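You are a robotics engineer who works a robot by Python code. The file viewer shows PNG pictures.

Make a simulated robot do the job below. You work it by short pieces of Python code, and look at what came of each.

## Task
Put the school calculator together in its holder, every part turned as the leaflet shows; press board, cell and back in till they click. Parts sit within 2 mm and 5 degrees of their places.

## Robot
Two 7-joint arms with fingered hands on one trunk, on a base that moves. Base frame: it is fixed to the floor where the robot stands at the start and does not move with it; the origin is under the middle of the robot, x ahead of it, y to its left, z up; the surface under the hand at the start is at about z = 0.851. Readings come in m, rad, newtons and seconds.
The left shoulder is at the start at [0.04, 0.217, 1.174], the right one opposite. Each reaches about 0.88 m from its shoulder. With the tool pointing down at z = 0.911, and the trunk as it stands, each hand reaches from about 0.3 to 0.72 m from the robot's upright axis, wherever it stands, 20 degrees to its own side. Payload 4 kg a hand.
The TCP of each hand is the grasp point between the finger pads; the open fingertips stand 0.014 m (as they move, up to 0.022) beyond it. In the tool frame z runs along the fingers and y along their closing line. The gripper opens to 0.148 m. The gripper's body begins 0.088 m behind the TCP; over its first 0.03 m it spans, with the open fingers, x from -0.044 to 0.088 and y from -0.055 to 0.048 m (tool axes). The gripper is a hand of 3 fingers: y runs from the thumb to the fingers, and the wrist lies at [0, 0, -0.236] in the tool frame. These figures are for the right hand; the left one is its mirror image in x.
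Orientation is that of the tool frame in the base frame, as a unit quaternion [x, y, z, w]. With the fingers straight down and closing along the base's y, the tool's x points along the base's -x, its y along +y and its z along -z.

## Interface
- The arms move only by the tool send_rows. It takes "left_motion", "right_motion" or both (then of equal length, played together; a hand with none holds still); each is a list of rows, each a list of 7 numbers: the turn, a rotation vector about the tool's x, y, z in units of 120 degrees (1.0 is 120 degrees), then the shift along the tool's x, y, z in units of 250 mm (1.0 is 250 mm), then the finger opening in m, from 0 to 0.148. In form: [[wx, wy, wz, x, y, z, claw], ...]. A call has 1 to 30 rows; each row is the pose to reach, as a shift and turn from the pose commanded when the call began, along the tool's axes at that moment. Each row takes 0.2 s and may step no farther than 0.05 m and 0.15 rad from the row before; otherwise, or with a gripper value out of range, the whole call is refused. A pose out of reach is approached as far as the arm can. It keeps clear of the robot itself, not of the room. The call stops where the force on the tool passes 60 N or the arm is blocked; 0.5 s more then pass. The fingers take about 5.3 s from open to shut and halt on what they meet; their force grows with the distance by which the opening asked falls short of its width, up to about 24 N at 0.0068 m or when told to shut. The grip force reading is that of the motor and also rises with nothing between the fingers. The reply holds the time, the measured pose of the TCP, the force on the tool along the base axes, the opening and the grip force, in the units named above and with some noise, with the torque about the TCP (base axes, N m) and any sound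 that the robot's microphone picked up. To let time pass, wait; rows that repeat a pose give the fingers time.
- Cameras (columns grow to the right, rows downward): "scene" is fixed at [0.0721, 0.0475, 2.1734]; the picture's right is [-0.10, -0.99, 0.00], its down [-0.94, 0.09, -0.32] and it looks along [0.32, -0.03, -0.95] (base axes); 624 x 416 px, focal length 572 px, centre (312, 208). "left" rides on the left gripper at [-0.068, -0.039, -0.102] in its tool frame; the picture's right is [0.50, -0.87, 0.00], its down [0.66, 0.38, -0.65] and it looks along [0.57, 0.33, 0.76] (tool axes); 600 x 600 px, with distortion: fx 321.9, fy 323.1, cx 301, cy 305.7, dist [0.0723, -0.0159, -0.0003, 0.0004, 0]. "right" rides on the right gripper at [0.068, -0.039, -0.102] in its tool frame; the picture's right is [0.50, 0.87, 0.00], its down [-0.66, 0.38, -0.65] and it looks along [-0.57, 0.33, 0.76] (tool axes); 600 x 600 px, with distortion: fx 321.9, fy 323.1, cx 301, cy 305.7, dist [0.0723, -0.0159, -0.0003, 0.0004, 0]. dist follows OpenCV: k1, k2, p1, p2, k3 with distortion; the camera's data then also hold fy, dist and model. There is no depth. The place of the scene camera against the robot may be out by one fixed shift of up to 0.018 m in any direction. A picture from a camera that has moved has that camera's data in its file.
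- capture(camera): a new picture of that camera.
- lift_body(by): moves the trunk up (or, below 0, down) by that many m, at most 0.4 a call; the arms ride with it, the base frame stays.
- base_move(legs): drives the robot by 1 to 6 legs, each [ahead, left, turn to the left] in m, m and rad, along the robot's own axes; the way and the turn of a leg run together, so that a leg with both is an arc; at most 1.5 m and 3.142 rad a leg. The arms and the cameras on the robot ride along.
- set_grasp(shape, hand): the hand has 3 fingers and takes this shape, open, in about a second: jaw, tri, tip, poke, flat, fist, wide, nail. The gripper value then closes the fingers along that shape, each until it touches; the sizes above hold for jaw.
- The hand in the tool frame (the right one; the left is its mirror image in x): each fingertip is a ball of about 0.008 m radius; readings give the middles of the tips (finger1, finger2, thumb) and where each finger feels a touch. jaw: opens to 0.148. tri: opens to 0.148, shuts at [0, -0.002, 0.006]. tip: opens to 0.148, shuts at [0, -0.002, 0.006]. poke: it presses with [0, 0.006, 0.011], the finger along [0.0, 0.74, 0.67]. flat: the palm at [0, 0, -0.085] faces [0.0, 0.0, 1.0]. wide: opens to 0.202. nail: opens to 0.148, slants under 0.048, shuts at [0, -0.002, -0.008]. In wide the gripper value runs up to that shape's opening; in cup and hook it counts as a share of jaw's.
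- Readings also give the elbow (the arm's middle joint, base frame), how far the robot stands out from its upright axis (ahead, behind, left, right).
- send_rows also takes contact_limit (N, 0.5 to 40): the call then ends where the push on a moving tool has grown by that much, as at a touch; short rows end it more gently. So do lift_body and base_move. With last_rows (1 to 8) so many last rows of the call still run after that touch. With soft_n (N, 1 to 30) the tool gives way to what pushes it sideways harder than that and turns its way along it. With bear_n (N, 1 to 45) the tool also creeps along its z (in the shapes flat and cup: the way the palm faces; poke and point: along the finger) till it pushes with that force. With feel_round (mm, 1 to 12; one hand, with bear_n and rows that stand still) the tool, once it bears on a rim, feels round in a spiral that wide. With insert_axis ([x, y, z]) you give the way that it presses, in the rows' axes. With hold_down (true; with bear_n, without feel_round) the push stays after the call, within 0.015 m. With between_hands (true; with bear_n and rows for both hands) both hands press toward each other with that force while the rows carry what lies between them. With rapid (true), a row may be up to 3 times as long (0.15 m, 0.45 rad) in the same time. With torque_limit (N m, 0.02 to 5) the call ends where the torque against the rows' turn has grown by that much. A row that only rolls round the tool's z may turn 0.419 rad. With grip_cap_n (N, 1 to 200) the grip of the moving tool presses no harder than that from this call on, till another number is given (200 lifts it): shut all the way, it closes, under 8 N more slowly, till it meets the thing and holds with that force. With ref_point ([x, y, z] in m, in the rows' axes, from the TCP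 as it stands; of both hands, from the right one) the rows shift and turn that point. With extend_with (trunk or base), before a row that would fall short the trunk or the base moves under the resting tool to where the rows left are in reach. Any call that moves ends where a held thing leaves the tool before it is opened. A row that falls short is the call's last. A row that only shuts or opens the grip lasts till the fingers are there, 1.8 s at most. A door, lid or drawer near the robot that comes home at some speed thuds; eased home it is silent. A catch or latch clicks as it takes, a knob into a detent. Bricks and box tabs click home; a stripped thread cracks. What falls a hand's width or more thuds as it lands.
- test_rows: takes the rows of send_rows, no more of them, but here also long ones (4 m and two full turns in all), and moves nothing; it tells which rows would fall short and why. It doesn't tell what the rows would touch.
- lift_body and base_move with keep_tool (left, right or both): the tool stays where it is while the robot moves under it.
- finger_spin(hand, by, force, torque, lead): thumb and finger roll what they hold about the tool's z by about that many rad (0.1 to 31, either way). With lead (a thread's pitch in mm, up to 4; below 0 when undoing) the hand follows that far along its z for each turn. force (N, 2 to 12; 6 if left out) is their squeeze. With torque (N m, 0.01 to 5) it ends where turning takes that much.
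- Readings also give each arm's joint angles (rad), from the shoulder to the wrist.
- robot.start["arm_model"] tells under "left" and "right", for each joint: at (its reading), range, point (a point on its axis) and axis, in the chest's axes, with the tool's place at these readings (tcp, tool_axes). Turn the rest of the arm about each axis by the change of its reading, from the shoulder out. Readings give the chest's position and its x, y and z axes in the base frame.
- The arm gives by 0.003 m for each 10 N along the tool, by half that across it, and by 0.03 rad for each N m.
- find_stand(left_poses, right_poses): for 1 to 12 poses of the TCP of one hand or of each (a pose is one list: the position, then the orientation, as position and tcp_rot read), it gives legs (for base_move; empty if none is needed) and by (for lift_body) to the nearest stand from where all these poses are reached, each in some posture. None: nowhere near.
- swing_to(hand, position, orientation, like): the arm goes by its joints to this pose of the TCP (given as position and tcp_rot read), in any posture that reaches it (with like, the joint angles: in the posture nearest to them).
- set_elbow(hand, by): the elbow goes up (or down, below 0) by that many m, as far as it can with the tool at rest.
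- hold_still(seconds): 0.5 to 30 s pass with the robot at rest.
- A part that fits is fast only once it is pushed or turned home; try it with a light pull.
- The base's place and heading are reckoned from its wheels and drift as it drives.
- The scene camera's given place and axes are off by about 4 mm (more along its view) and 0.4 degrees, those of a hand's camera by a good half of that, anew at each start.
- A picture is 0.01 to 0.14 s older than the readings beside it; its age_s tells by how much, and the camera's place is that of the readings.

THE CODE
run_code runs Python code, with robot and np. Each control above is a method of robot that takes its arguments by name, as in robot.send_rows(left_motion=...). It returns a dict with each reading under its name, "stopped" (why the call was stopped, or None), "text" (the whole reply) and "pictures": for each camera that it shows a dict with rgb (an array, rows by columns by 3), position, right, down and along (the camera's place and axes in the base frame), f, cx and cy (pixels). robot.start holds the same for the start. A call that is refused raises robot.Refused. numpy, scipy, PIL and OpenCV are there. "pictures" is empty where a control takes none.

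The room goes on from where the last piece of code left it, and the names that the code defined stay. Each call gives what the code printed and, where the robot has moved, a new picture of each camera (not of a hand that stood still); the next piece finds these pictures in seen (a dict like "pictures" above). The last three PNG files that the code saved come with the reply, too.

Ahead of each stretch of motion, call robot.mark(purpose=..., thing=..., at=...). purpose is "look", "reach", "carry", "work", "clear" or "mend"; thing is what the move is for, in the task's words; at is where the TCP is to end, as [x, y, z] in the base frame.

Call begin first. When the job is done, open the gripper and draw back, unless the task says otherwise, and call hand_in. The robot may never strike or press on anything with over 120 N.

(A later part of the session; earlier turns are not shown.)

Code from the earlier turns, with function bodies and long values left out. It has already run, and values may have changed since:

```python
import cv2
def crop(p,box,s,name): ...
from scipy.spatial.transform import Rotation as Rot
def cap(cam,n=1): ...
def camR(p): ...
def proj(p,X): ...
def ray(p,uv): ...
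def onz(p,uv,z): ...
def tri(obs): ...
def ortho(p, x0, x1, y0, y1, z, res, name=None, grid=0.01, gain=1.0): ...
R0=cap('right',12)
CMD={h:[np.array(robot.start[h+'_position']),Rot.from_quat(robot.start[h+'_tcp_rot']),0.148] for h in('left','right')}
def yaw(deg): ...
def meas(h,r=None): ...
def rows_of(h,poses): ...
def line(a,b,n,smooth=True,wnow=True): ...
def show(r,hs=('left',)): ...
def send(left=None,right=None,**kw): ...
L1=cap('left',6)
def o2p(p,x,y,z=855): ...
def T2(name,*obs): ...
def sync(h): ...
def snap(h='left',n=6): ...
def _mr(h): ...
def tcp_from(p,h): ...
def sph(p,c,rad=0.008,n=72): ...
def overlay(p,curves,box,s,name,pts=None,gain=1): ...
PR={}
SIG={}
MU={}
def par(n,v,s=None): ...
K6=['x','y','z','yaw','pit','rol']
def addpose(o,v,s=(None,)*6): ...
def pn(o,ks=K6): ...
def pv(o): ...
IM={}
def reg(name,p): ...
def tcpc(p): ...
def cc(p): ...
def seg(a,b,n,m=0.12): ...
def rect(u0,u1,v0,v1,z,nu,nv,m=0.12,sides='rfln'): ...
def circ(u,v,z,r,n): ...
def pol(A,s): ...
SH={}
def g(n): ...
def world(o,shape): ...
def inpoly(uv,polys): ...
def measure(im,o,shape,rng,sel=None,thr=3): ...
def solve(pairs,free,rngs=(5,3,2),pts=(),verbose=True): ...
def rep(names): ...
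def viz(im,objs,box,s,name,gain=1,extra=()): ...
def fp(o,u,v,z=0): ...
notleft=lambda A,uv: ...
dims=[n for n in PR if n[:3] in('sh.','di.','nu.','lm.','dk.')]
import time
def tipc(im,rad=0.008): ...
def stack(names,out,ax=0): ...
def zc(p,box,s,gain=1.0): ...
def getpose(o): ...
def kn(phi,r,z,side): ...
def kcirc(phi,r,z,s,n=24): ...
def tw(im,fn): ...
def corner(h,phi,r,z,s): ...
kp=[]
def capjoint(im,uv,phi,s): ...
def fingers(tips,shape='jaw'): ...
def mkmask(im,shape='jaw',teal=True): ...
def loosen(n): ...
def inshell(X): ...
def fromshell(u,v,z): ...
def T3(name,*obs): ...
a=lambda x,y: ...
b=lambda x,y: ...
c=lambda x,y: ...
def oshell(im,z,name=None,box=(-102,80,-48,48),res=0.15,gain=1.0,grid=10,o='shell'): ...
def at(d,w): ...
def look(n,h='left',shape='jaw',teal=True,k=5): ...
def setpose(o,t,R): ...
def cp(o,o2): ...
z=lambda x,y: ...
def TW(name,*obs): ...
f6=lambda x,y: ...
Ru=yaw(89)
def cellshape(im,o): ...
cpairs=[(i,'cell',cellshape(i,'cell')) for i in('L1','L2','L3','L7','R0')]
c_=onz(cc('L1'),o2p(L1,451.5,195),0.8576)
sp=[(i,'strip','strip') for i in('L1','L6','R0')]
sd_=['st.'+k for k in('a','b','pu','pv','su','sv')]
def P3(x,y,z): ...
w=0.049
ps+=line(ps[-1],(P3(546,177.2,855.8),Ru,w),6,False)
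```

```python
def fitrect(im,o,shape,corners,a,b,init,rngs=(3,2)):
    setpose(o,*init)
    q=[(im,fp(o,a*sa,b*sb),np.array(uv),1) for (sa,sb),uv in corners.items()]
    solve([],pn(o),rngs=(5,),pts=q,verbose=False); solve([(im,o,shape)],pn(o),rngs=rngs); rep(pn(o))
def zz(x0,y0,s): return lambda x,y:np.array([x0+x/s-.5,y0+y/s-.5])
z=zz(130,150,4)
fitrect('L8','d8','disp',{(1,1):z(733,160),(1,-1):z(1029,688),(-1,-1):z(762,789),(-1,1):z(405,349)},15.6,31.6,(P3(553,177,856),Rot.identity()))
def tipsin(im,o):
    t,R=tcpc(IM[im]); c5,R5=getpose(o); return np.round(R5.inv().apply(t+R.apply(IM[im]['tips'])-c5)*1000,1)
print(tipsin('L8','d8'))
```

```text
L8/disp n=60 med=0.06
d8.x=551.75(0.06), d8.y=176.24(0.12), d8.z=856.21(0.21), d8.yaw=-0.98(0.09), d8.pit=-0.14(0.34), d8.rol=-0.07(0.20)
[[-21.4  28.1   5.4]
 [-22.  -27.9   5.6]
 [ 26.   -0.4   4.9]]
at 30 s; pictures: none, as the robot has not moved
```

```python
robot.mark(purpose='reach',thing='display',at=[0.5445,0.1765,0.853])
CMD['left']=[*tcpc(IM['L8']),0.049]
tg=(CMD['left'][0]+[-0.001,0,0],Ru,0.049)
r=send(left=[tg]*4,bear_n=3)
look('L9',shape='nail'); solve([('L9',o,o) for o in('num','lmat','disc')],pn('L9')); rep(pn('L9'))
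print(tcpc(IM['L9'])[0]); cp('d8','d9'); solve([('L9','d9','disp')],pn('d9')); rep(pn('d9')); print(tipsin('L9','d9'))
```

```text
t 30.6 stopped: None
left pos [0.5456 0.1786 0.8534] ypr [89.27  0.08 -0.41] cmd [0.5456 0.1786 0.8534] F [0.1, -0.6, 2.3] T [-0.01, 0.03, 0.01] w 0.049 g 0.1
  tips [[-0.0282, 0.0159, -0.0086], [0.0276, 0.0163, -0.0077], [0.0004, -0.0319, -0.0067]]
   left_mean force : [0.17, -0.11, 1.18]
   left_touch : [[-0.0233, 0.0146, 0.0008], [0.0252, 0.0161, 0.0012], None]
   right_mean force : [-0.17, -0.28, 0.21]
   left joints allow a turn about the tool's z of : [3.491, -2.967]
L9/num n=178 med=0.09; L9/lmat n=27 med=0.25; L9/disc n=29 med=0.23
L9.x=-0.01(0.06), L9.y=-0.96(0.03), L9.z=-0.55(0.05), L9.yaw=0.08(0.03), L9.pit=0.22(0.03), L9.rol=0.10(0.03)
[0.5451 0.1772 0.8529]
L9/disp n=60 med=0.05
d9.x=551.88(0.06), d9.y=176.86(0.11), d9.z=856.20(0.19), d9.yaw=-0.83(0.09), d9.pit=0.02(0.34), d9.rol=-0.12(0.18)
[[-22.8  28.4   5.4]
 [-23.1 -27.4   4.3]
 [ 25.1  -0.1   3.5]]
at 31 s; pictures: scene
```

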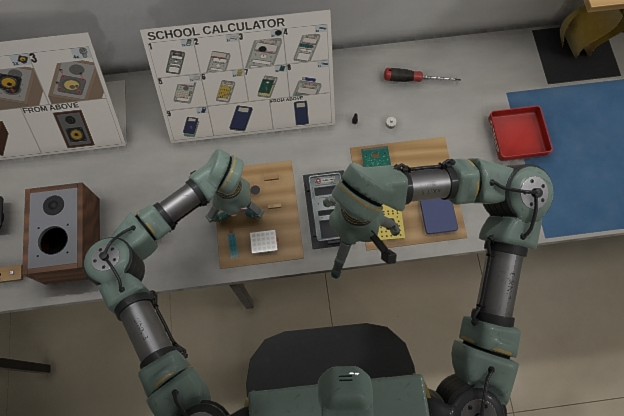

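```python
CMD['left']=[*tcpc(IM['L9']),0.049]
tg=(CMD['left'][0],CMD['left'][1],0.0)
r=send(left=[tg]*6,bear_n=3,grip_cap_n=5)
look('L10',shape='nail'); solve([('L10',o,o) for o in('num','lmat','disc')],pn('L10')); rep(pn('L10'))
print(tcpc(IM['L10'])[0]); cp('d9','d10'); solve([('L10','d10','disp')],pn('d10'),rngs=(8,4,2)); rep(pn('d10')); print(tipsin('L10','d10'))
viz('L10',[('d10','disp')],(130,150,480,420),4,'a.png',extra=tipc('L10'))
```

```text
t 33.0 stopped: None
left pos [0.5448 0.178  0.8533] ypr [89.19 -0.   -0.32] cmd [0.5448 0.178  0.8533] F [-1.1, 0.4, 3.2] T [0.0, -0.07, 0.03] w 0.0378 g 4.9
  tips [[-0.0219, 0.0139, -0.0085], [0.0214, 0.0142, -0.0089], [0.0001, -0.0282, -0.0075]]
   left_mean force : [-0.54, 1.03, 2.67]
   left_touch : [[-0.0178, 0.008, -0.0014], [0.0187, 0.0081, -0.002], [-0.0004, -0.0231, -0.0019]]
   right_mean force : [0.08, 0.02, 0.0]
   left joints allow a turn about the tool's z of : [3.491, -2.967]
L10/num n=169 med=0.08; L10/lmat n=29 med=0.31; L10/disc n=25 med=0.26
L10.x=0.59(0.07), L10.y=-0.72(0.04), L10.z=-0.90(0.06), L10.yaw=0.11(0.03), L10.pit=0.09(0.03), L10.rol=0.08(0.03)
[0.5451 0.1773 0.852 ]
L10/disp n=47 med=0.04
d10.x=552.70(0.07), d10.y=176.23(0.14), d10.z=856.16(0.25), d10.yaw=-0.55(0.10), d10.pit=0.77(0.39), d10.rol=-0.27(0.23)
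[[-21.5  22.9   4.2]
 [-21.9 -20.4   4.3]
 [ 20.5   0.8   3.8]]
at 33 s; pictures: scene, left, a.png
```

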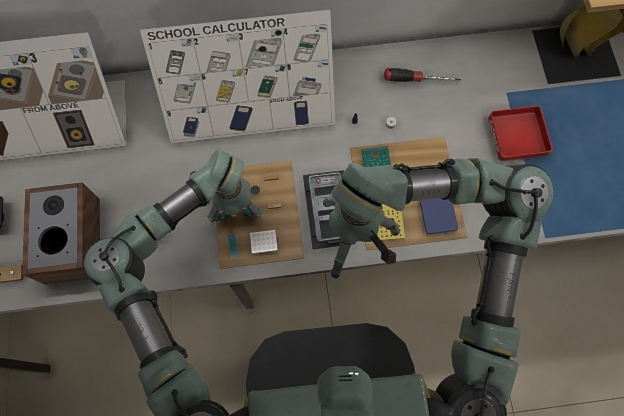

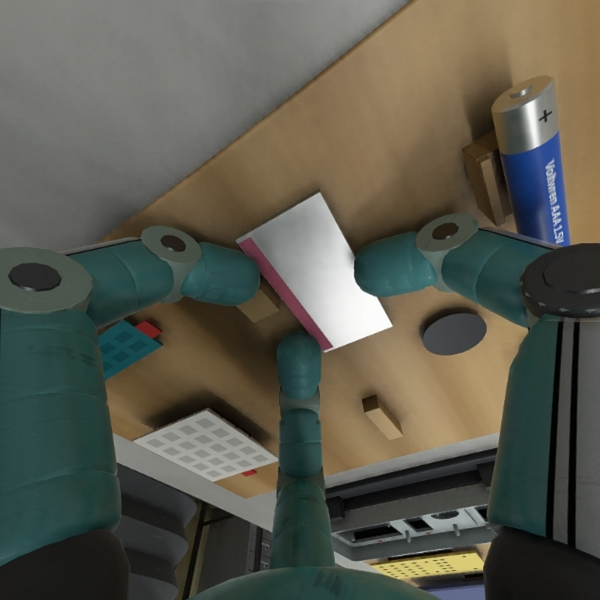

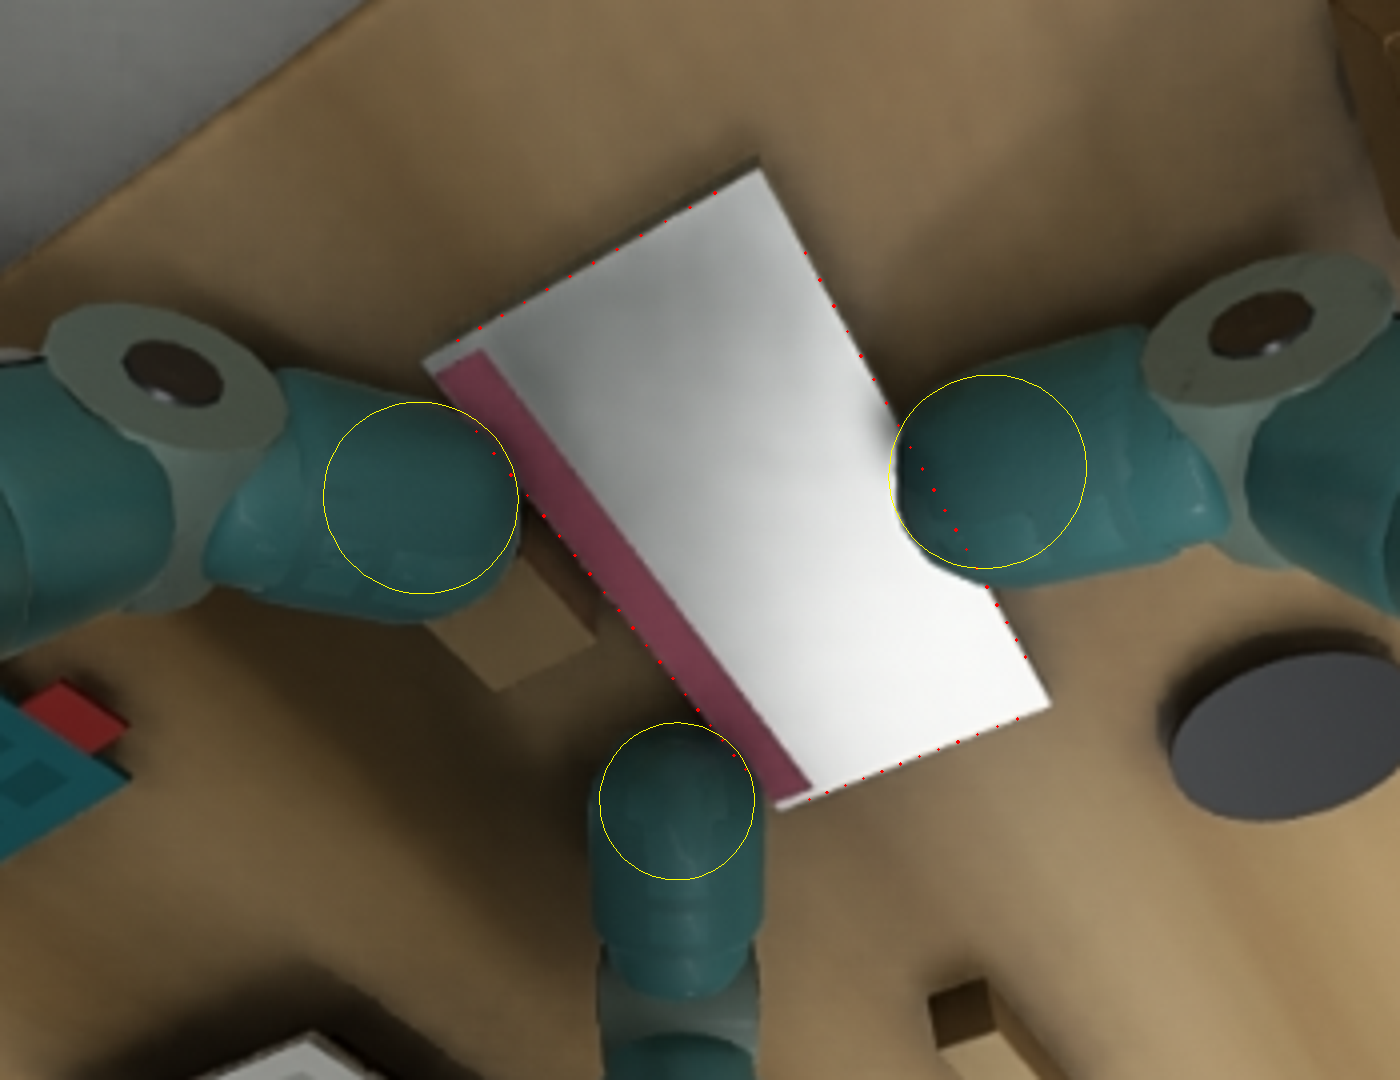

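```python
robot.mark(purpose='carry',thing='display',at=[0.558,-0.045,0.871])
CMD['left']=[*tcpc(IM['L10']),0.0]
p0,R0_=CMD['left'][:2]
r=send(left=[(p0+[0,0,d/1000],R0_,0.0) for d in(3,9,17,25,33,40)])
look('L11',shape='nail'); solve([('L11',o,o) for o in('num','lmat')],pn('L11')); rep(pn('L11'))
def tohold(o,im,h='hold'):
    t,R=tcpc(IM[im]); c,Ro=getpose(o); setpose(h,R.inv().apply(c-t),R.inv()*Ro)
tohold('d10','L10'); print(pv('hold')); solve([('L11','hold@L11','disp')],pn('hold'),rngs=(6,3,2)); rep(pn('hold')); print(tipsin('L11','hold@L11'))
viz('L11',[('hold@L11','disp')],(130,150,480,420),4,'a.png',extra=tipc('L11'))
```

```text
t 34.6 stopped: None
left pos [0.5459 0.1762 0.8929] ypr [89.19 -0.16 -0.32] cmd [0.5451 0.1773 0.892 ] F [-0.4, -0.2, -0.2] T [-0.04, -0.04, 0.0] w 0.0365 g 5.8
  tips [[-0.0197, 0.0139, -0.0093], [0.0197, 0.0144, -0.0089], [0.0001, -0.0282, -0.0075]]
   left_touch : [[-0.018, 0.0069, -0.0006], [0.0184, 0.0069, -0.002], [-0.0003, -0.0241, -0.0005]]
   left joints allow a turn about the tool's z of : [3.491, -2.967]
L11/num n=211 med=0.07; L11/lmat n=63 med=0.17
L11.x=-0.29(0.08), L11.y=-0.18(0.05), L11.z=-0.58(0.05), L11.yaw=0.13(0.03), L11.pit=-0.03(0.03), L11.rol=-0.04(0.03)
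[  0.95  -7.61  -4.09 -90.12  -1.03 179.66]
L11/disp n=45 med=0.06
hold.x=0.90(0.14), hold.y=-7.78(0.07), hold.z=-3.46(0.26), hold.yaw=-90.05(0.10), hold.pit=-1.76(0.41), hold.rol=179.82(0.25)
[[-21.8  20.6   5.2]
 [-22.4 -18.8   4.7]
 [ 20.3   0.8   4.7]]
at 35 s; pictures: scene, left, a.png
```

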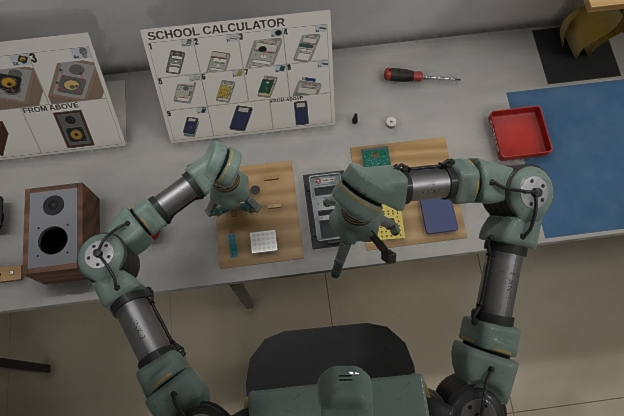

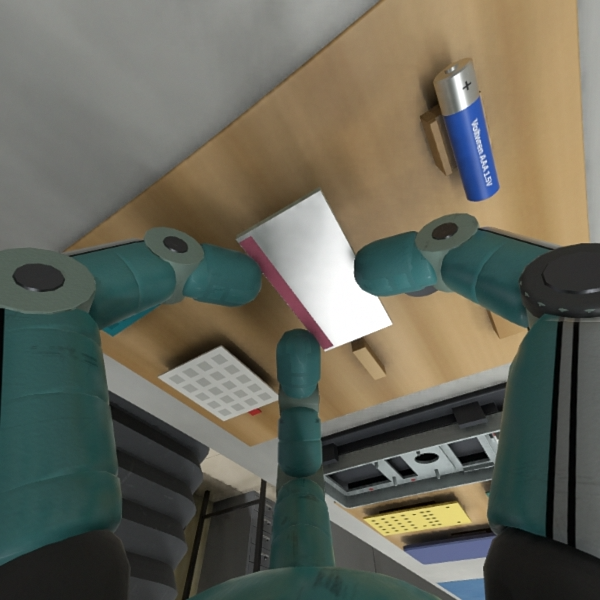

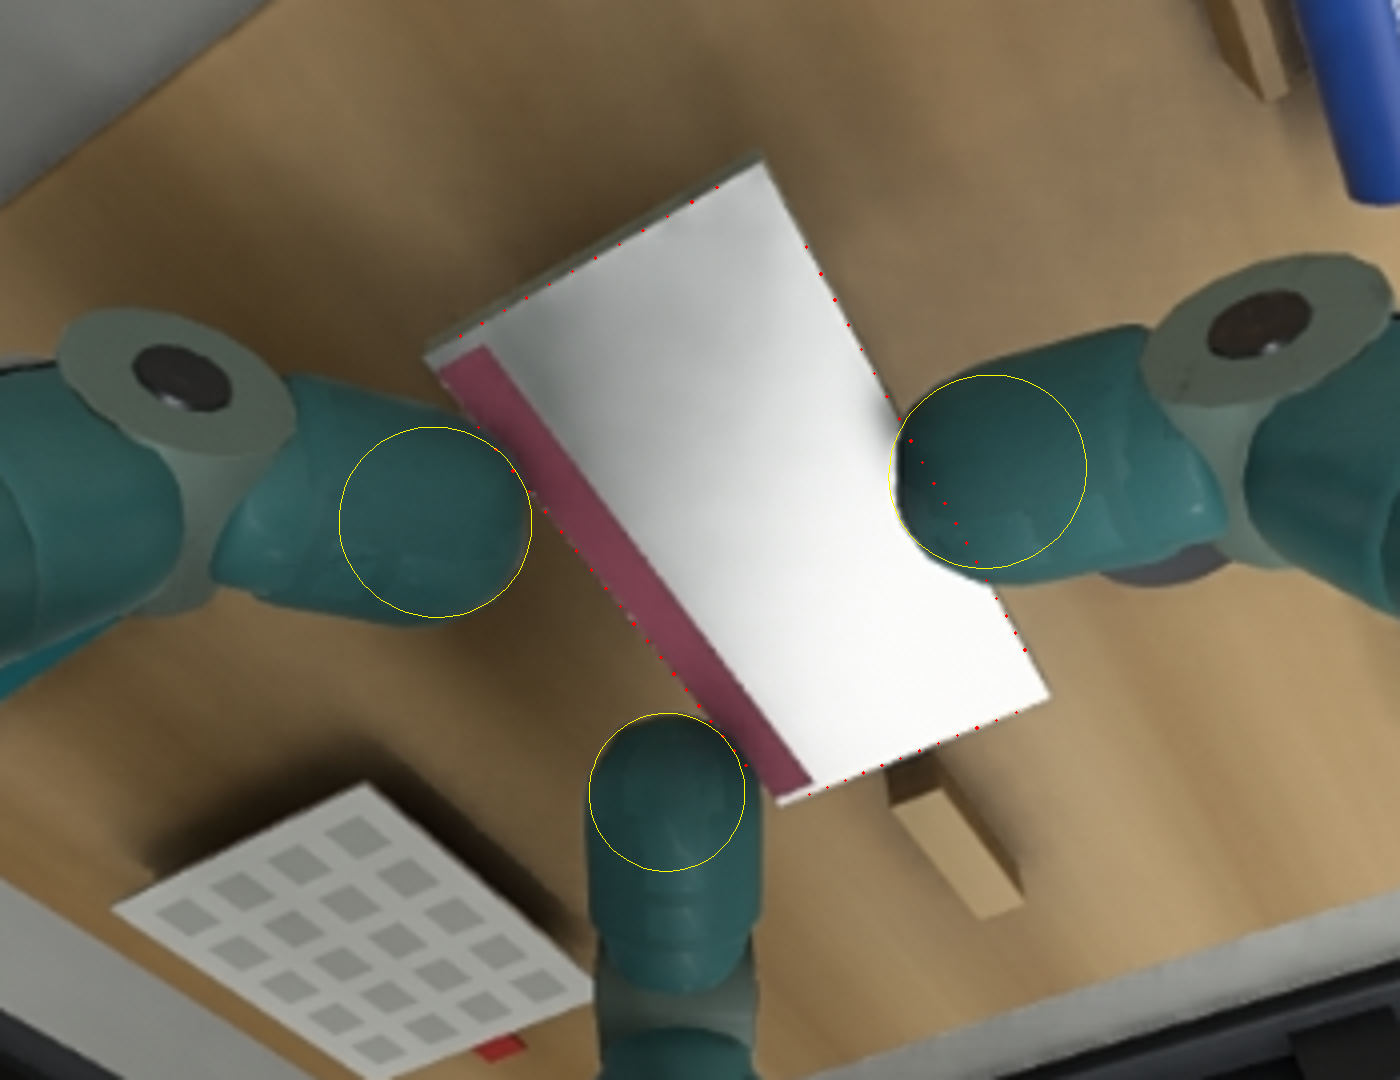

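```python
def goal(u,v,zt,h='hold',dyaw=0,Rbase=None):
    # TCP pose that puts the held part's origin at shell (u,v,zt), lined up with the shell
    th,Rh=getpose(h); Rb=Rbase or yaw(90)
    ey=(Rb*Rh).apply([0,1,0]); a=np.degrees(np.arctan2(-ey[0],ey[1]))
    R=Rot.from_euler('z',PR['shell.yaw']+dyaw-a,degrees=True)*Rb
    return fromshell(u,v,zt)-R.apply(th),R
CMD['left']=[*tcpc(IM['L11']),0.0]; sync('right')
pg,Rg=goal(32.15,0,26); print(pg)
psl=line(CMD['left'],(pg,Rg,0.0),11)
psr=line(CMD['right'],(P3(500,-265,1000),yaw(60),0.148),11)
r=send(left=psl,right=psr)
look('L12',shape='nail'); look('R12','right')
solve([('L12','hold@L12','disp')],pn('hold'),rngs=(6,3,2)); rep(pn('hold'))
viz('L12',[('hold@L12','disp'),('shell','shell')],(80,130,520,480),3.5,'a.png',gain=1.3)
```

```text
[ 0.5577 -0.0444  0.888 ]
t 37.9 stopped: None
left pos [ 0.5567 -0.0433  0.8869] ypr [91.3   0.   -0.32] cmd [ 0.5577 -0.0444  0.888 ] F [-0.7, -0.6, 0.1] T [0.01, -0.02, -0.01] w 0.0363 g 4.8
  tips [[-0.0197, 0.0139, -0.0093], [0.0197, 0.0144, -0.0089], [0.0001, -0.0282, -0.0075]]
right pos [ 0.4968 -0.2669  1.0005] ypr [59.75 -0.06  0.1 ] cmd [ 0.5   -0.265  1.   ] F [-0.4, 0.1, -0.3] T [0.0, 0.01, 0.01] w 0.1476 g 0.1
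  tips [[0.0713, 0.0409, 0.0059], [-0.071, 0.0405, 0.0067], [-0.0004, -0.0829, 0.0062]]
   left_touch : [[-0.0187, 0.0065, -0.0015], [0.0179, 0.0074, -0.0017], [0.0013, -0.0245, -0.0011]]
   left joints allow a turn about the tool's z of : [3.665, -2.793]
   right joints allow a turn about the tool's z of : [2.618, -3.84]
L12/disp n=46 med=0.12
hold.x=0.92(0.15), hold.y=-8.32(0.08), hold.z=-5.11(0.27), hold.yaw=-90.80(0.15), hold.pit=0.03(0.42), hold.rol=176.70(0.28)
at 38 s; pictures: scene, right, left, a.png
```

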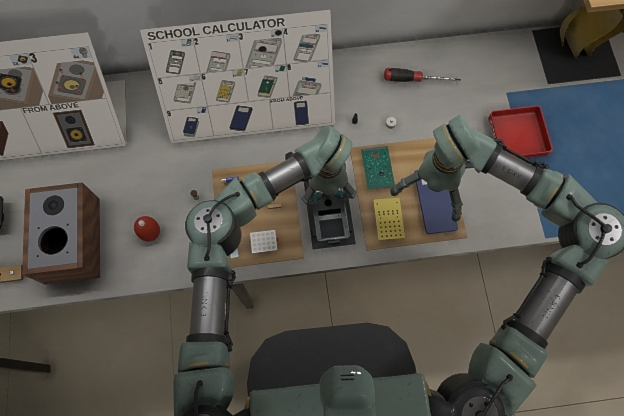

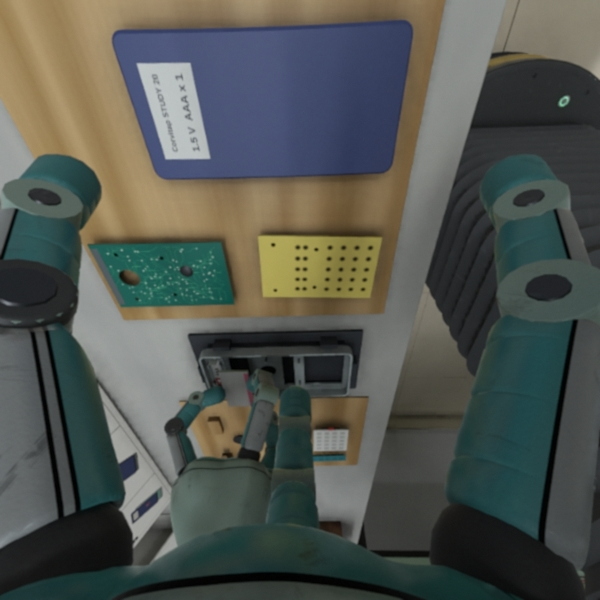

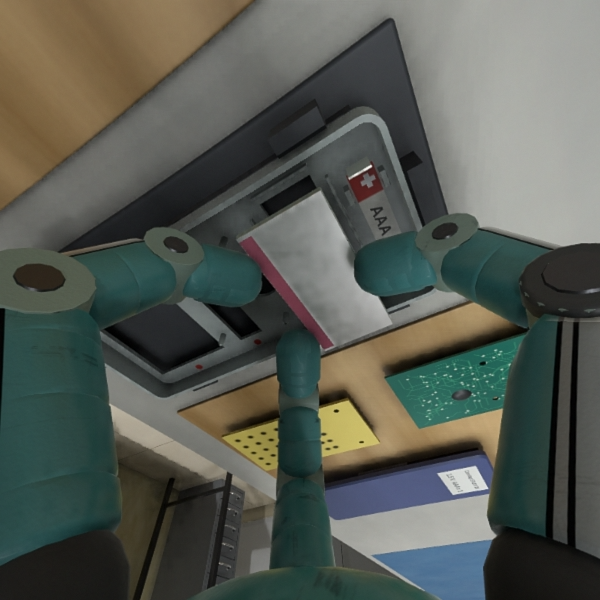

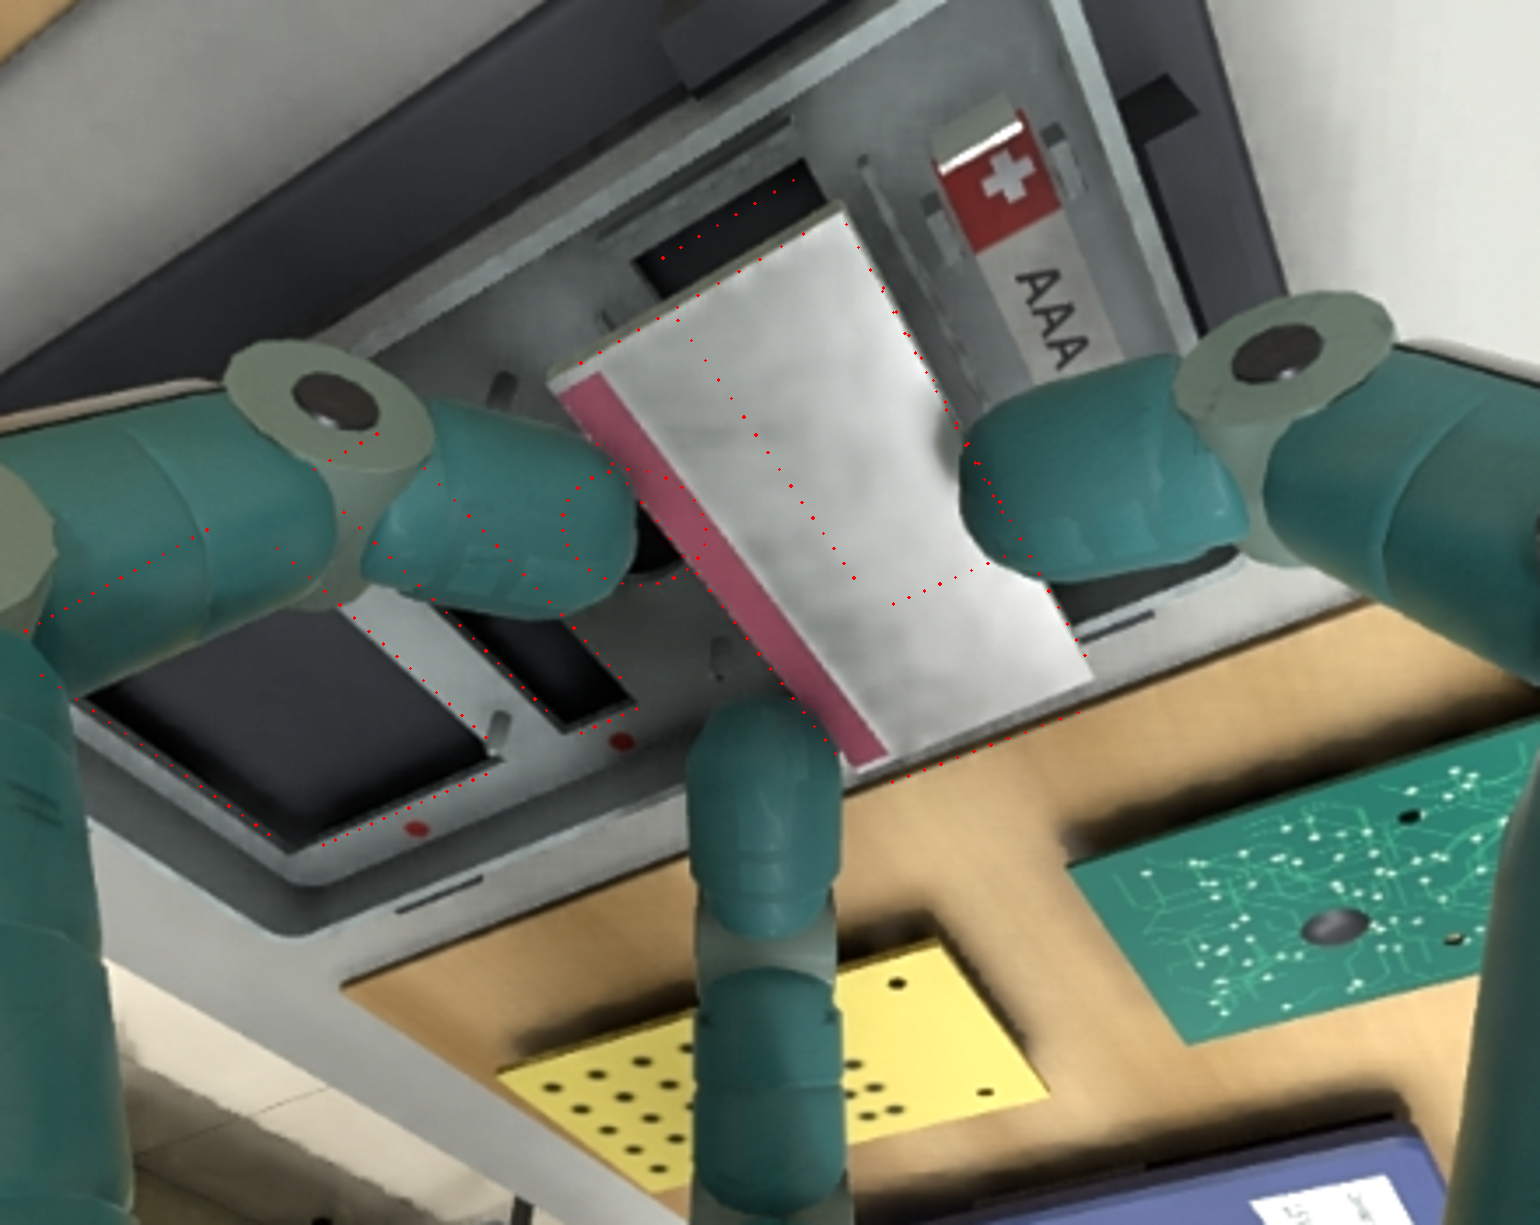

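```python
for k,v in zip(K6,[0.9,-7.78,-3.46,-90.05,-1.76,179.82]): PR['hold.'+k]=v
solve([('L12','hold@L12','disp')],pn('hold'),rngs=(2,1.5)); rep(pn('hold'))
def occl(im,*polys):
    P_=[proj(cc(im),X) for X in polys]
    P_=[cv2.convexHull(np.vstack([p+d for d in((3,0),(-3,0),(0,3),(0,-3))]).astype(np.float32))[:,0] for p in P_]
    return lambda A,uv: ~inpoly(uv,P_)
def boxpts(o,a,b,z0,z1,uc=0):
    t,R=getpose(o); return t+R.apply(np.array([(uc+i*a,j*b,k) for i in(-1,1) for j in(-1,1) for k in(z0,z1)])/1000)
def rimvis(im):
    c=inshell(cc(im)['position'])
    def f(A,uv):
        s=(10.5-A[:,2])/(c[2]-A[:,2]); Q=A[:,:2]+(c[:2]-A[:,:2])*s[:,None]
        return (abs(Q[:,1])<36.3)&(Q[:,0]>-92.3)&(Q[:,0]<68.5)
    return f
def AND(*fs): return lambda A,uv: np.all([f(A,uv) for f in fs],0)
oc=occl('L12',boxpts('hold@L12',15.6,31.6,-3,0))
p12=[('L12','shell','shell',AND(oc,rimvis('L12'))),('L12','lmat','lmat')]
solve(p12,pn('L12'),rngs=(7,4,2)); rep(pn('L12'))
stack([ortho(cc('R12'),0.40,0.69,-0.37,0.03,0.863,0.0004,grid=0.02),ortho(cc('R0'),0.40,0.69,-0.37,0.03,0.863,0.0004,grid=0.02)],'a.png')
stack([oshell('L12',0,res=0.15,gain=1.4,box=(-112,90,-55,55)),oshell('L12',10,res=0.15,gain=1.4,box=(-112,90,-55,55))],'b.png',1)
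```

```text
L12/disp n=45 med=0.07
hold.x=0.74(0.14), hold.y=-8.01(0.07), hold.z=-3.73(0.25), hold.yaw=-90.16(0.11), hold.pit=-2.19(0.39), hold.rol=180.36(0.23)
L12/shell n=51 med=0.13; L12/lmat n=15 med=0.19
L12.x=-0.42(0.10), L12.y=-2.24(0.06), L12.z=-2.09(0.11), L12.yaw=0.01(0.04), L12.pit=0.18(0.07), L12.rol=-0.17(0.10)
at 38 s; pictures: a.png, b.png
```

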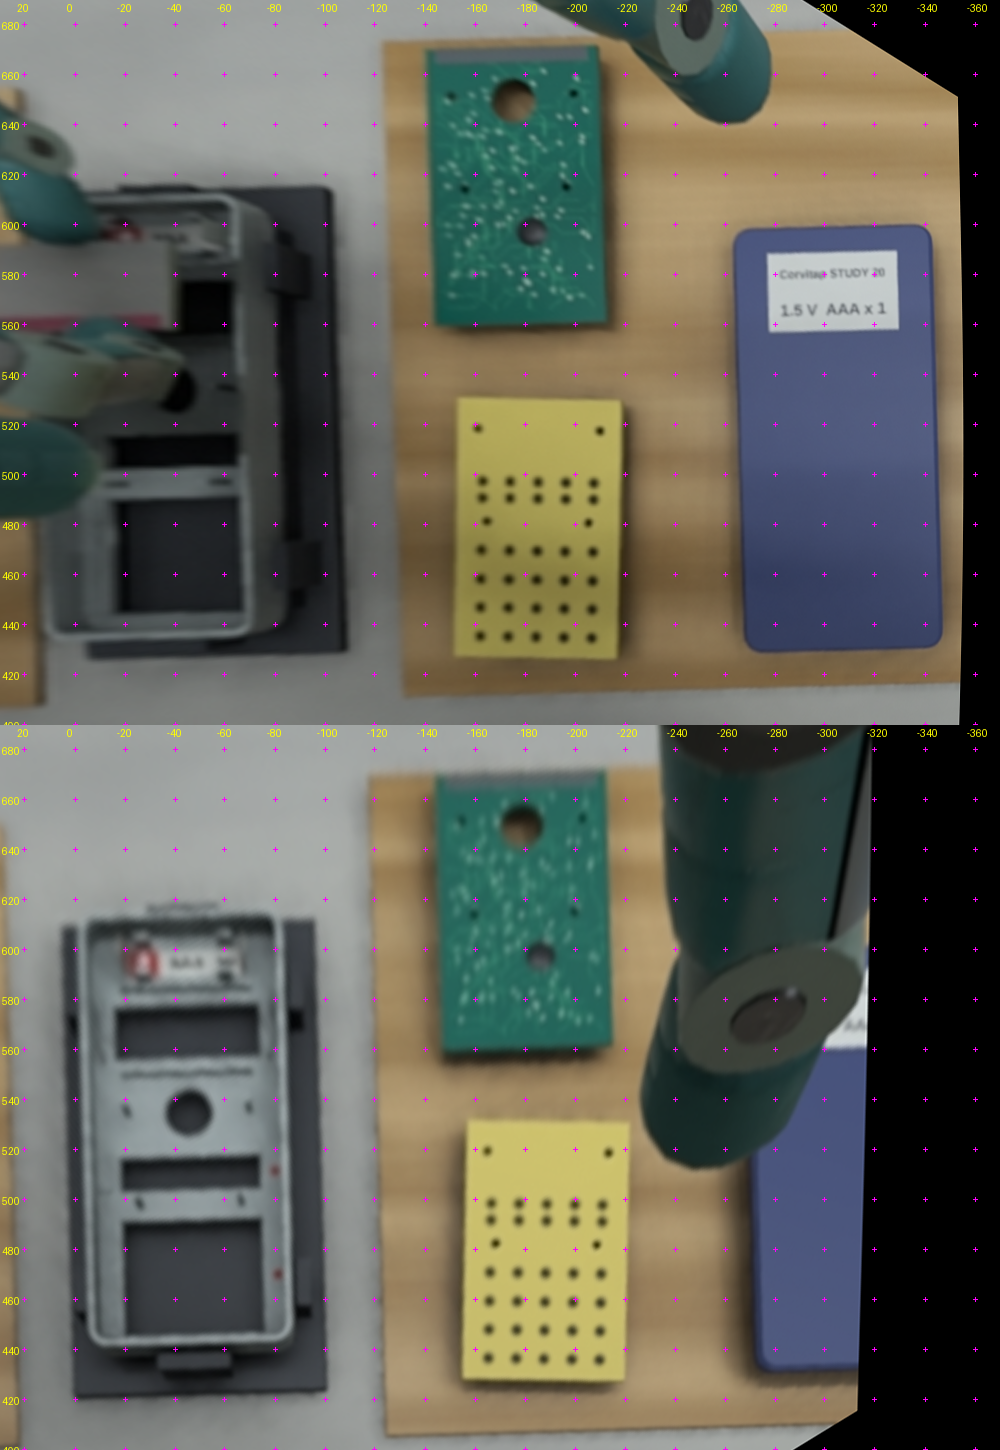

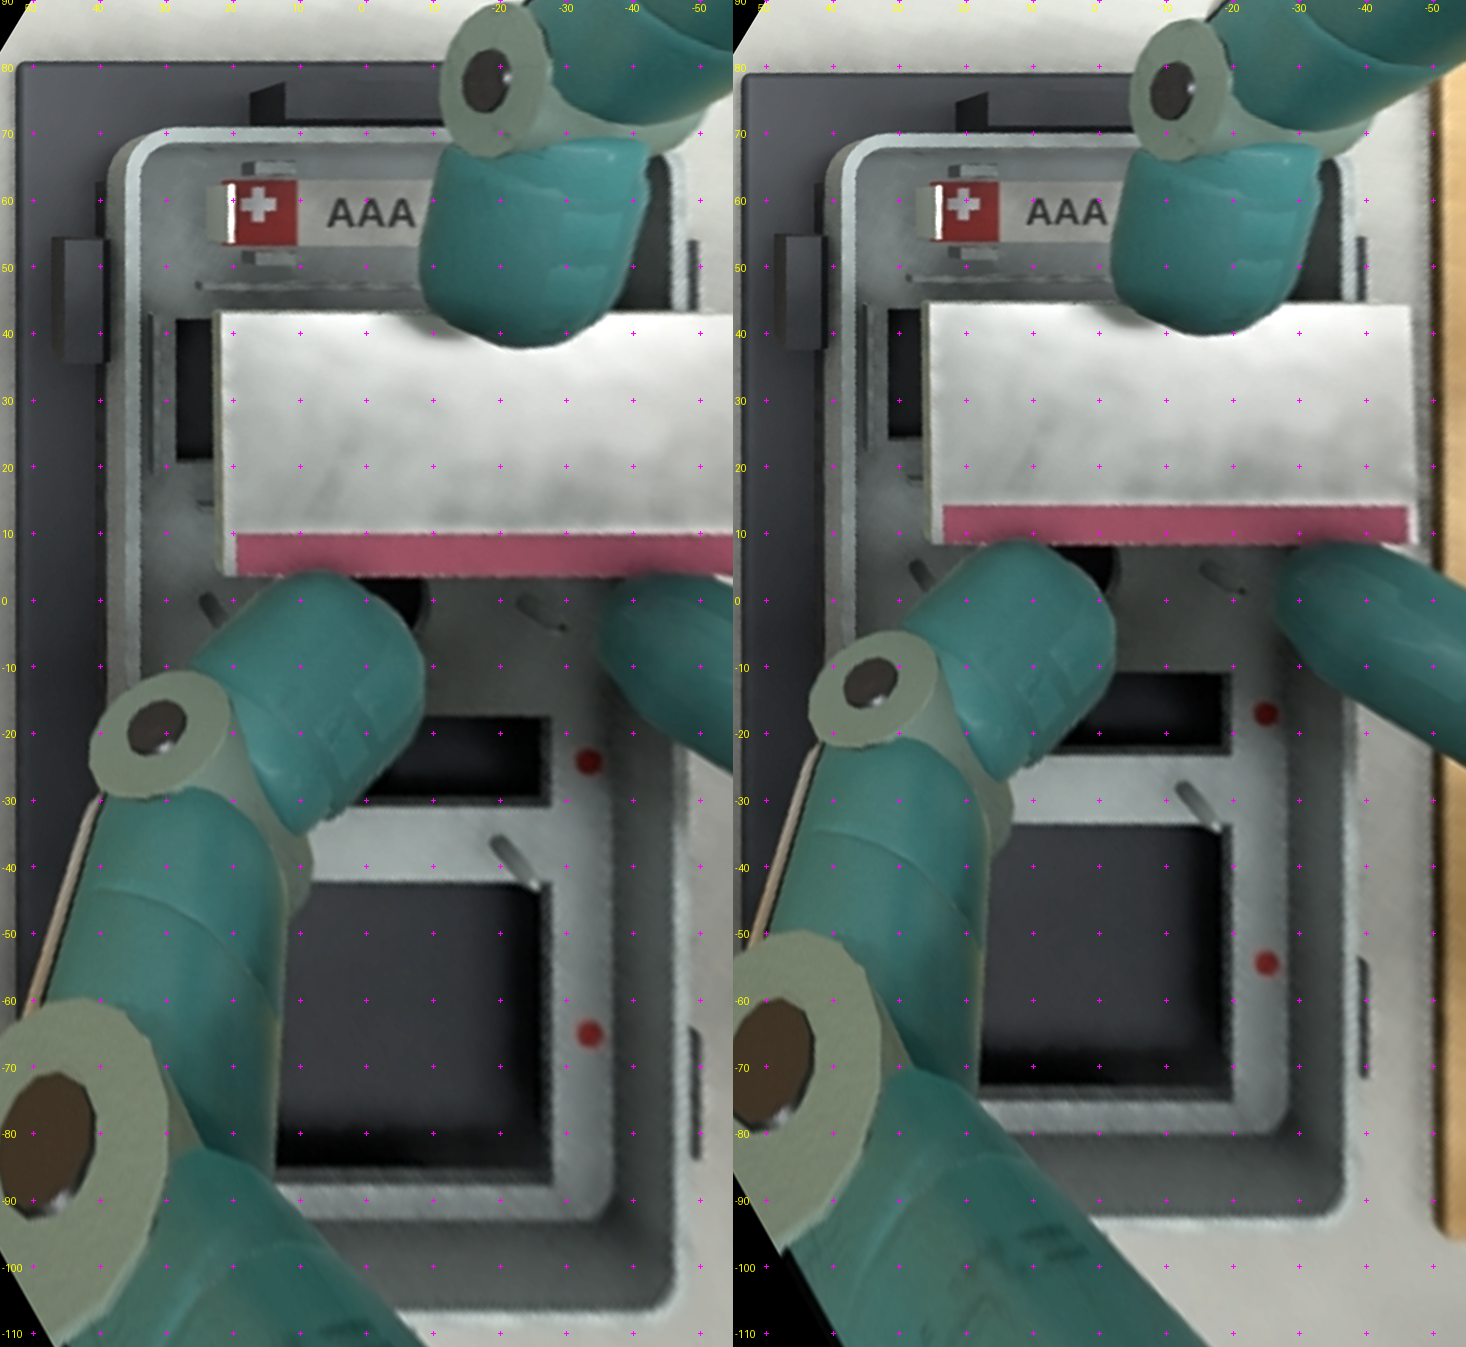

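```python
for n,v in dict(u0=-90.5,u1=12,w=32.3,rd=1.8,rh=1.5,v1=24,u2=-36.5,v2=20.2,un=-65,uf=-24).items(): par('ym.'+n,v)
def holes(n=8,r='ym.rh'): return np.vstack([circ(u,s*v,0,g(r),n) for u,v in((0,g('ym.v1')),(g('ym.u2'),g('ym.v2'))) for s in(-1,1)])
SH['ymd']=lambda: pol(np.vstack([circ(u,j*g('nu.pv'),0.1,g('ym.rd'),4) for u in [g('ym.un')+i*g('nu.pu') for i in(-1.5,-.5,.5,1.5)] for j in range(-2,3)]+[circ(u,j*g('nu.pv'),0.1,g('ym.rd'),4) for u in [g('ym.uf')+i*g('st.pu') for i in(-.5,.5)] for j in range(-2,3)]+[holes()]),-1)
SH['ymo']=lambda: pol(rect(g('ym.u0'),g('ym.u1'),-g('ym.w'),g('ym.w'),0,24,16,0.05),0)
SH['ymat']=lambda: np.vstack([SH['ymo'](),SH['ymd']()])
for n,v in dict(u0=-90.5,u1=19.5,w=33.8,rb=8.5,ub=-1.5,rh=1.5).items(): par('bo.'+n,v)
SH['boo']=lambda: pol(rect(g('bo.u0'),g('bo.u1'),-g('bo.w'),g('bo.w'),0,24,16,0.05),0)
SH['board']=lambda: np.vstack([SH['boo'](),pol(circ(g('bo.ub'),0,0,g('bo.rb'),20),0),pol(holes(8,'bo.rh'),-1)])
par('rm.a',133);par('rm.b',122); SH['rmat']=lambda: pol(rect(-g('rm.a'),g('rm.a'),-g('rm.b'),g('rm.b'),0,40,30,0.03),0)
for n,v in dict(u0=-94.5,u1=70.3,w=39,t=2,h=10).items(): par('rim.'+n,v)
for n,v in dict(u0=-106,u1=82,w=50.5,z=-11).items(): par('hp.'+n,v)
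SH['plate']=lambda: pol(rect(g('hp.u0'),g('hp.u1'),-g('hp.w'),g('hp.w'),g('hp.z'),24,16,0.04),-1)
for n,v in dict(v=-33.4,r=2,l0=53.3,l1=63.2,lv0=10.3,lv1=19.5).items(): par('rd.'+n,v)
SH['marks']=lambda: pol(np.vstack([circ((g('sh.f0')+g('sh.f1'))/2,g('rd.v'),0,g('rd.r'),10),circ((g('sh.n0')+g('sh.n1'))/2,g('rd.v'),0,g('rd.r'),10),rect(g('rd.l0'),g('rd.l1'),g('rd.lv0'),19,0,6,4,0.2,'rfn')]),0)
addpose('ymat',[519.5,-188.5,863.3,-1,0,0]); addpose('board',[651.5,-178.3,863,1.55,0,0]); addpose('rmat',[541,-243,853.1,1.55,0,0])
S1=cap('scene',10); S1['cam']='scene'; reg('S1',S1); S1['name']='S0'
S1['ex']=[[(185,200),(300,140),(330,120),(357,140),(357,205),(305,205),(245,225),(230,416),(175,416)],[(388,190),(420,168),(435,120),(460,112),(624,215),(624,260),(560,230),(470,180),(465,222),(450,222),(440,192),(418,185),(395,200)]]
cl=onz(cc('R0'),proj(cc('R0'),P3(670,-117,863)),0.8531); cn=onz(cc('R0'),proj(cc('R0'),P3(405.5,-124,863)),0.8531); print(cl,cn)
PR['rm.a']=np.linalg.norm(cl-cn)*500; m=(cl+cn)/2*1000; PR['rmat.x']=m[0]+122*0.027; PR['rmat.y']=m[1]-122
R0['tips']=np.array(robot.start['right_fingertips']); 
R0['ex']=[[(0,180),(45,150),(105,165),(100,220),(80,320),(130,500),(0,600)]]
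nof=lambda A,uv: np.ones(len(A),bool)
solve([('R0','ymat','ymo'),('R0','board','boo')],pn('ymat',['x','y','yaw'])+pn('board',['x','y','yaw']),rngs=(4,2))
solve([('S1','rmat','rmat')],['rmat.x','rmat.y','rm.b'],rngs=(3,2))
mkmask('R12',teal=False); mkmask('L12','nail',teal=False)
solve([('R12','ymat','ymo'),('R12','board','boo'),('R12','rmat','rmat')],pn('R12'),rngs=(6,3,2)); rep(pn('R12'))
L1['ex']=[[(508,125),(600,125),(600,600),(485,600),(500,440),(530,355),(545,330)]]
IM['R12']['ex']=[[(160,420),(205,385),(218,368),(255,364),(283,370),(280,520),(160,520)]]
G=[(i,o,o) for i in('L1','L2','L3','L6','L7','L8','L11','R0') for o in('num','lmat')]+[(i,'disp','disp') for i in('L1','L2','L3','R0')]+[('S0','lmat','lmat'),('S0','num','numo'),('S1','rmat','rmat'),('S1','ymat','ymo'),('S1','board','boo')]
G+=[(i,'disc','disc') for i in('L1','L6','L8','R0')]+sp
G+=[(i,'shell','shell',rimvis(i)) for i in('L1','L2','L6','L11','R0','R12')]+[('L12','shell','shell',AND(oc,rimvis('L12'))),('L12','shell','marks',oc),('L12','shell','rim',oc),('L12','lmat','lmat'),('L12','rmat','rmat',lambda A,uv:(A[:,1]>60)&oc(A,uv))]
G+=[(i,'shell','rim') for i in('L1','L2','L11')]
G+=[(i,o,o) for i in('L12','R0','R12') for o in('ymat','board')]+[('L1','ymat','ymo'),('L1','board','boo'),('R0','rmat','rmat'),('R12','rmat','rmat',lambda A,uv:A[:,1]>-110),('L1','rmat','rmat',lambda A,uv:A[:,1]>60)]
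G+=[('L1','@L1','kLo')]
ims=['L1','L2','L3','L6','L7','L8','L11','L12','R0','R12','S0']
dims2=dims+sd_+[n for n in PR if n[:3] in('ym.','bo.','rm.','rim','rd.') and n!='rd.lv1']
fr2=sum([pn(i) for i in ims],[])+pn('mleft')+pn('mright')+pn('disp')+sum([pn(o,K6[:4]) for o in('shell','lmat','num','rmat','ymat','board','strip')],[])+pn('disc',K6[:3])+dims2+['k.ro','k.zo']
for n in fr2:
    if SIG[n] is None: MU[n]=PR[n]
t0=time.time(); solve(G,fr2,rngs=(3,2),pts=[k for k in kp if k[0]!='L2']); print(time.time()-t0)
for o in ims+['mleft','mright','shell','lmat','num','rmat','ymat','board','strip','disc']: print(o,pv(o))
rep(dims2)
viz('L12',[('shell','shell'),('shell','rim'),('shell','marks'),('ymat','ymat'),('board','board'),('rmat','rmat')],(80,90,540,480),3.5,'a.png',gain=1.3)
```

```text
[ 0.6802 -0.1173  0.8531] [ 0.4083 -0.1245  0.8531]
R0/ymo n=80 med=0.24; R0/boo n=80 med=0.28
S1/rmat n=77 med=0.12
R12/ymo n=80 med=0.46; R12/boo n=65 med=0.45; R12/rmat n=81 med=0.51
R12.x=0.67(0.26), R12.y=-2.43(0.23), R12.z=0.34(0.26), R12.yaw=-0.08(0.05), R12.pit=0.30(0.07), R12.rol=-0.10(0.08)
L1/num n=224 med=0.06; L1/lmat n=103 med=0.12; L2/num n=221 med=0.06; L2/lmat n=78 med=0.17; L3/num n=211 med=0.06; L3/lmat n=46 med=0.11; L6/num n=223 med=0.08; L6/lmat n=63 med=0.10; L7/num n=197 med=0.06; L7/lmat n=40 med=0.07; L8/num n=189 med=0.06; L8/lmat n=30 med=0.17; L11/num n=211 med=0.07; L11/lmat n=64 med=0.15; R0/num n=224 med=0.11; R0/lmat n=120 med=0.39; L1/disp n=64 med=0.07; L2/disp n=64 med=0.07; L3/disp n=64 med=0.09; R0/disp n=59 med=0.20; S0/lmat n=113 med=0.15; S0/numo n=64 med=0.09; S1/rmat n=77 med=0.12; S1/ymo n=76 med=0.11; S1/boo n=80 med=0.09; L1/disc n=35 med=0.16; L6/disc n=35 med=0.10; L8/disc n=28 med=0.10; R0/disc n=36 med=0.31; L1/strip n=156 med=0.05; L6/strip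 n=143 med=0.06; R0/strip n=134 med=0.19; L1/shell n=147 med=0.06; L2/shell n=126 med=0.08; L6/shell n=44 med=0.07; L11/shell n=78 med=0.09; R0/shell n=174 med=0.25; R12/shell n=91 med=0.23; L12/shell n=52 med=0.16; L12/marks n=34 med=0.05; L12/rim n=63 med=0.16; L12/lmat n=15 med=0.14; L12/rmat n=25 med=0.26; L1/rim n=147 med=0.17; L2/rim n=83 med=0.10; L11/rim n=54 med=0.21; L12/ymat n=101 med=0.12; L12/board n=32 med=0.07; R0/ymat n=232 med=0.08; R0/board n=132 med=0.13; R12/ymat n=232 med=0.11; R12/board n=120 med=0.11; L1/ymo n=75 med=0.09; L1/boo n=48 med=0.11; R0/rmat n=75 med=0.14; R12/rmat n=79 med=0.16; L1/rmat n=46 med=1.20; L1/kLo n=16 med=0.37
31.534228324890137
L1 [-0.37 -0.58  0.97  0.03 -0.06 -0.  ]
L2 [ 0.45  0.18  0.07  0.03 -0.05  0.13]
L3 [ 0.31  0.83  0.23 -0.01  0.02  0.07]
L6 [-0.34  0.17 -0.1  -0.03  0.04  0.05]
L7 [-0.    0.05  0.53  0.12 -0.02  0.06]
L8 [ 0.35 -0.67 -0.23 -0.21  0.05  0.01]
L11 [-0.36  0.32 -0.03  0.1  -0.02 -0.07]
L12 [ 0.23 -0.61 -0.33 -0.04  0.01 -0.09]
R0 [-0.73  0.63 -0.77  0.01  0.05 -0.14]
R12 [ 0.57 -0.12 -0.3   0.02  0.1  -0.02]
S0 [ 9.61  1.93 -1.79 -0.21  0.08 -0.39]
mleft [ 2.68  2.21  5.15 -0.02 -0.03 -0.06]
mright [ 5.08  1.   -0.44  0.04  0.07 -0.09]
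shell [533.01 -45.19 864.72   1.51   0.     0.  ]
lmat [528.53 129.89 853.17   1.48   0.     0.  ]
num [451.43 118.06 866.33   1.52   0.     0.  ]
rmat [ 546.32 -241.91  852.6     1.59    0.      0.  ]
ymat [ 517.68 -187.05  863.74   -1.15    0.      0.  ]
board [ 649.83 -176.83  863.08    1.5     0.      0.  ]
strip [451.67 192.23 858.4   95.     0.33   0.06]
disc [587.07 129.53 858.18   0.     0.     0.  ]
sh.rn=9.38(0.05), sh.d0=21.23(0.09), sh.d1=42.93(0.11), sh.dw=28.88(0.07), sh.f0=-30.73(0.09), sh.f1=-17.25(0.08), sh.fw=27.74(0.10), sh.n0=-87.83(0.17), sh.n1=-42.31(0.10), sh.nw=27.74(0.09), di.a=15.55(0.04), di.b=31.60(0.10), nu.a=25.37(0.05), nu.b=30.26(0.05), nu.pu=11.32(0.02), nu.pv=11.02(0.02), nu.su=3.43(0.01), nu.sv=3.65(0.01), lm.a=127.63(0.21), lm.b=99.90(0.16), dk.r=12.00(0.03), st.a=9.09(0.03), st.b=30.01(0.07), st.pu=6.50(0.04), st.pv=11.03(0.03), st.su=2.00(0.02), st.sv=3.67(0.03), rim.u0=-95.30(0.19), rim.u1=71.26(0.14), rim.w=39.10(0.07), rim.t=2.21(0.03), rim.h=9.98(0.05), ym.u0=-90.32(0.19), ym.u1=12.08(0.11), ym.w=32.24(0.07), ym.rd=1.71(0.03), ym.rh=1.51(0.06), ym.v1=24.00(0.10), ym.u2=-36.63(0.16), ym.v2=20.00(0.12), ym.un=-65.07(0.15), ym.uf=-23.95(0.12), bo.u0=-90.30(0.24), bo.u1=19.22(0.25), bo.w=33.96(0.08), bo.rb=8.48(0.11), bo.ub=-2.25(0.22), bo.rh=1.45(0.09), rm.a=135.63(0.24), rm.b=123.22(0.37), rd.v=-33.46(0.11), rd.r=1.84(0.06), rd.l0=54.14(0.14), rd.l1=64.07(0.15), rd.lv0=10.40(0.08)
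at 38 s; pictures: a.png
```

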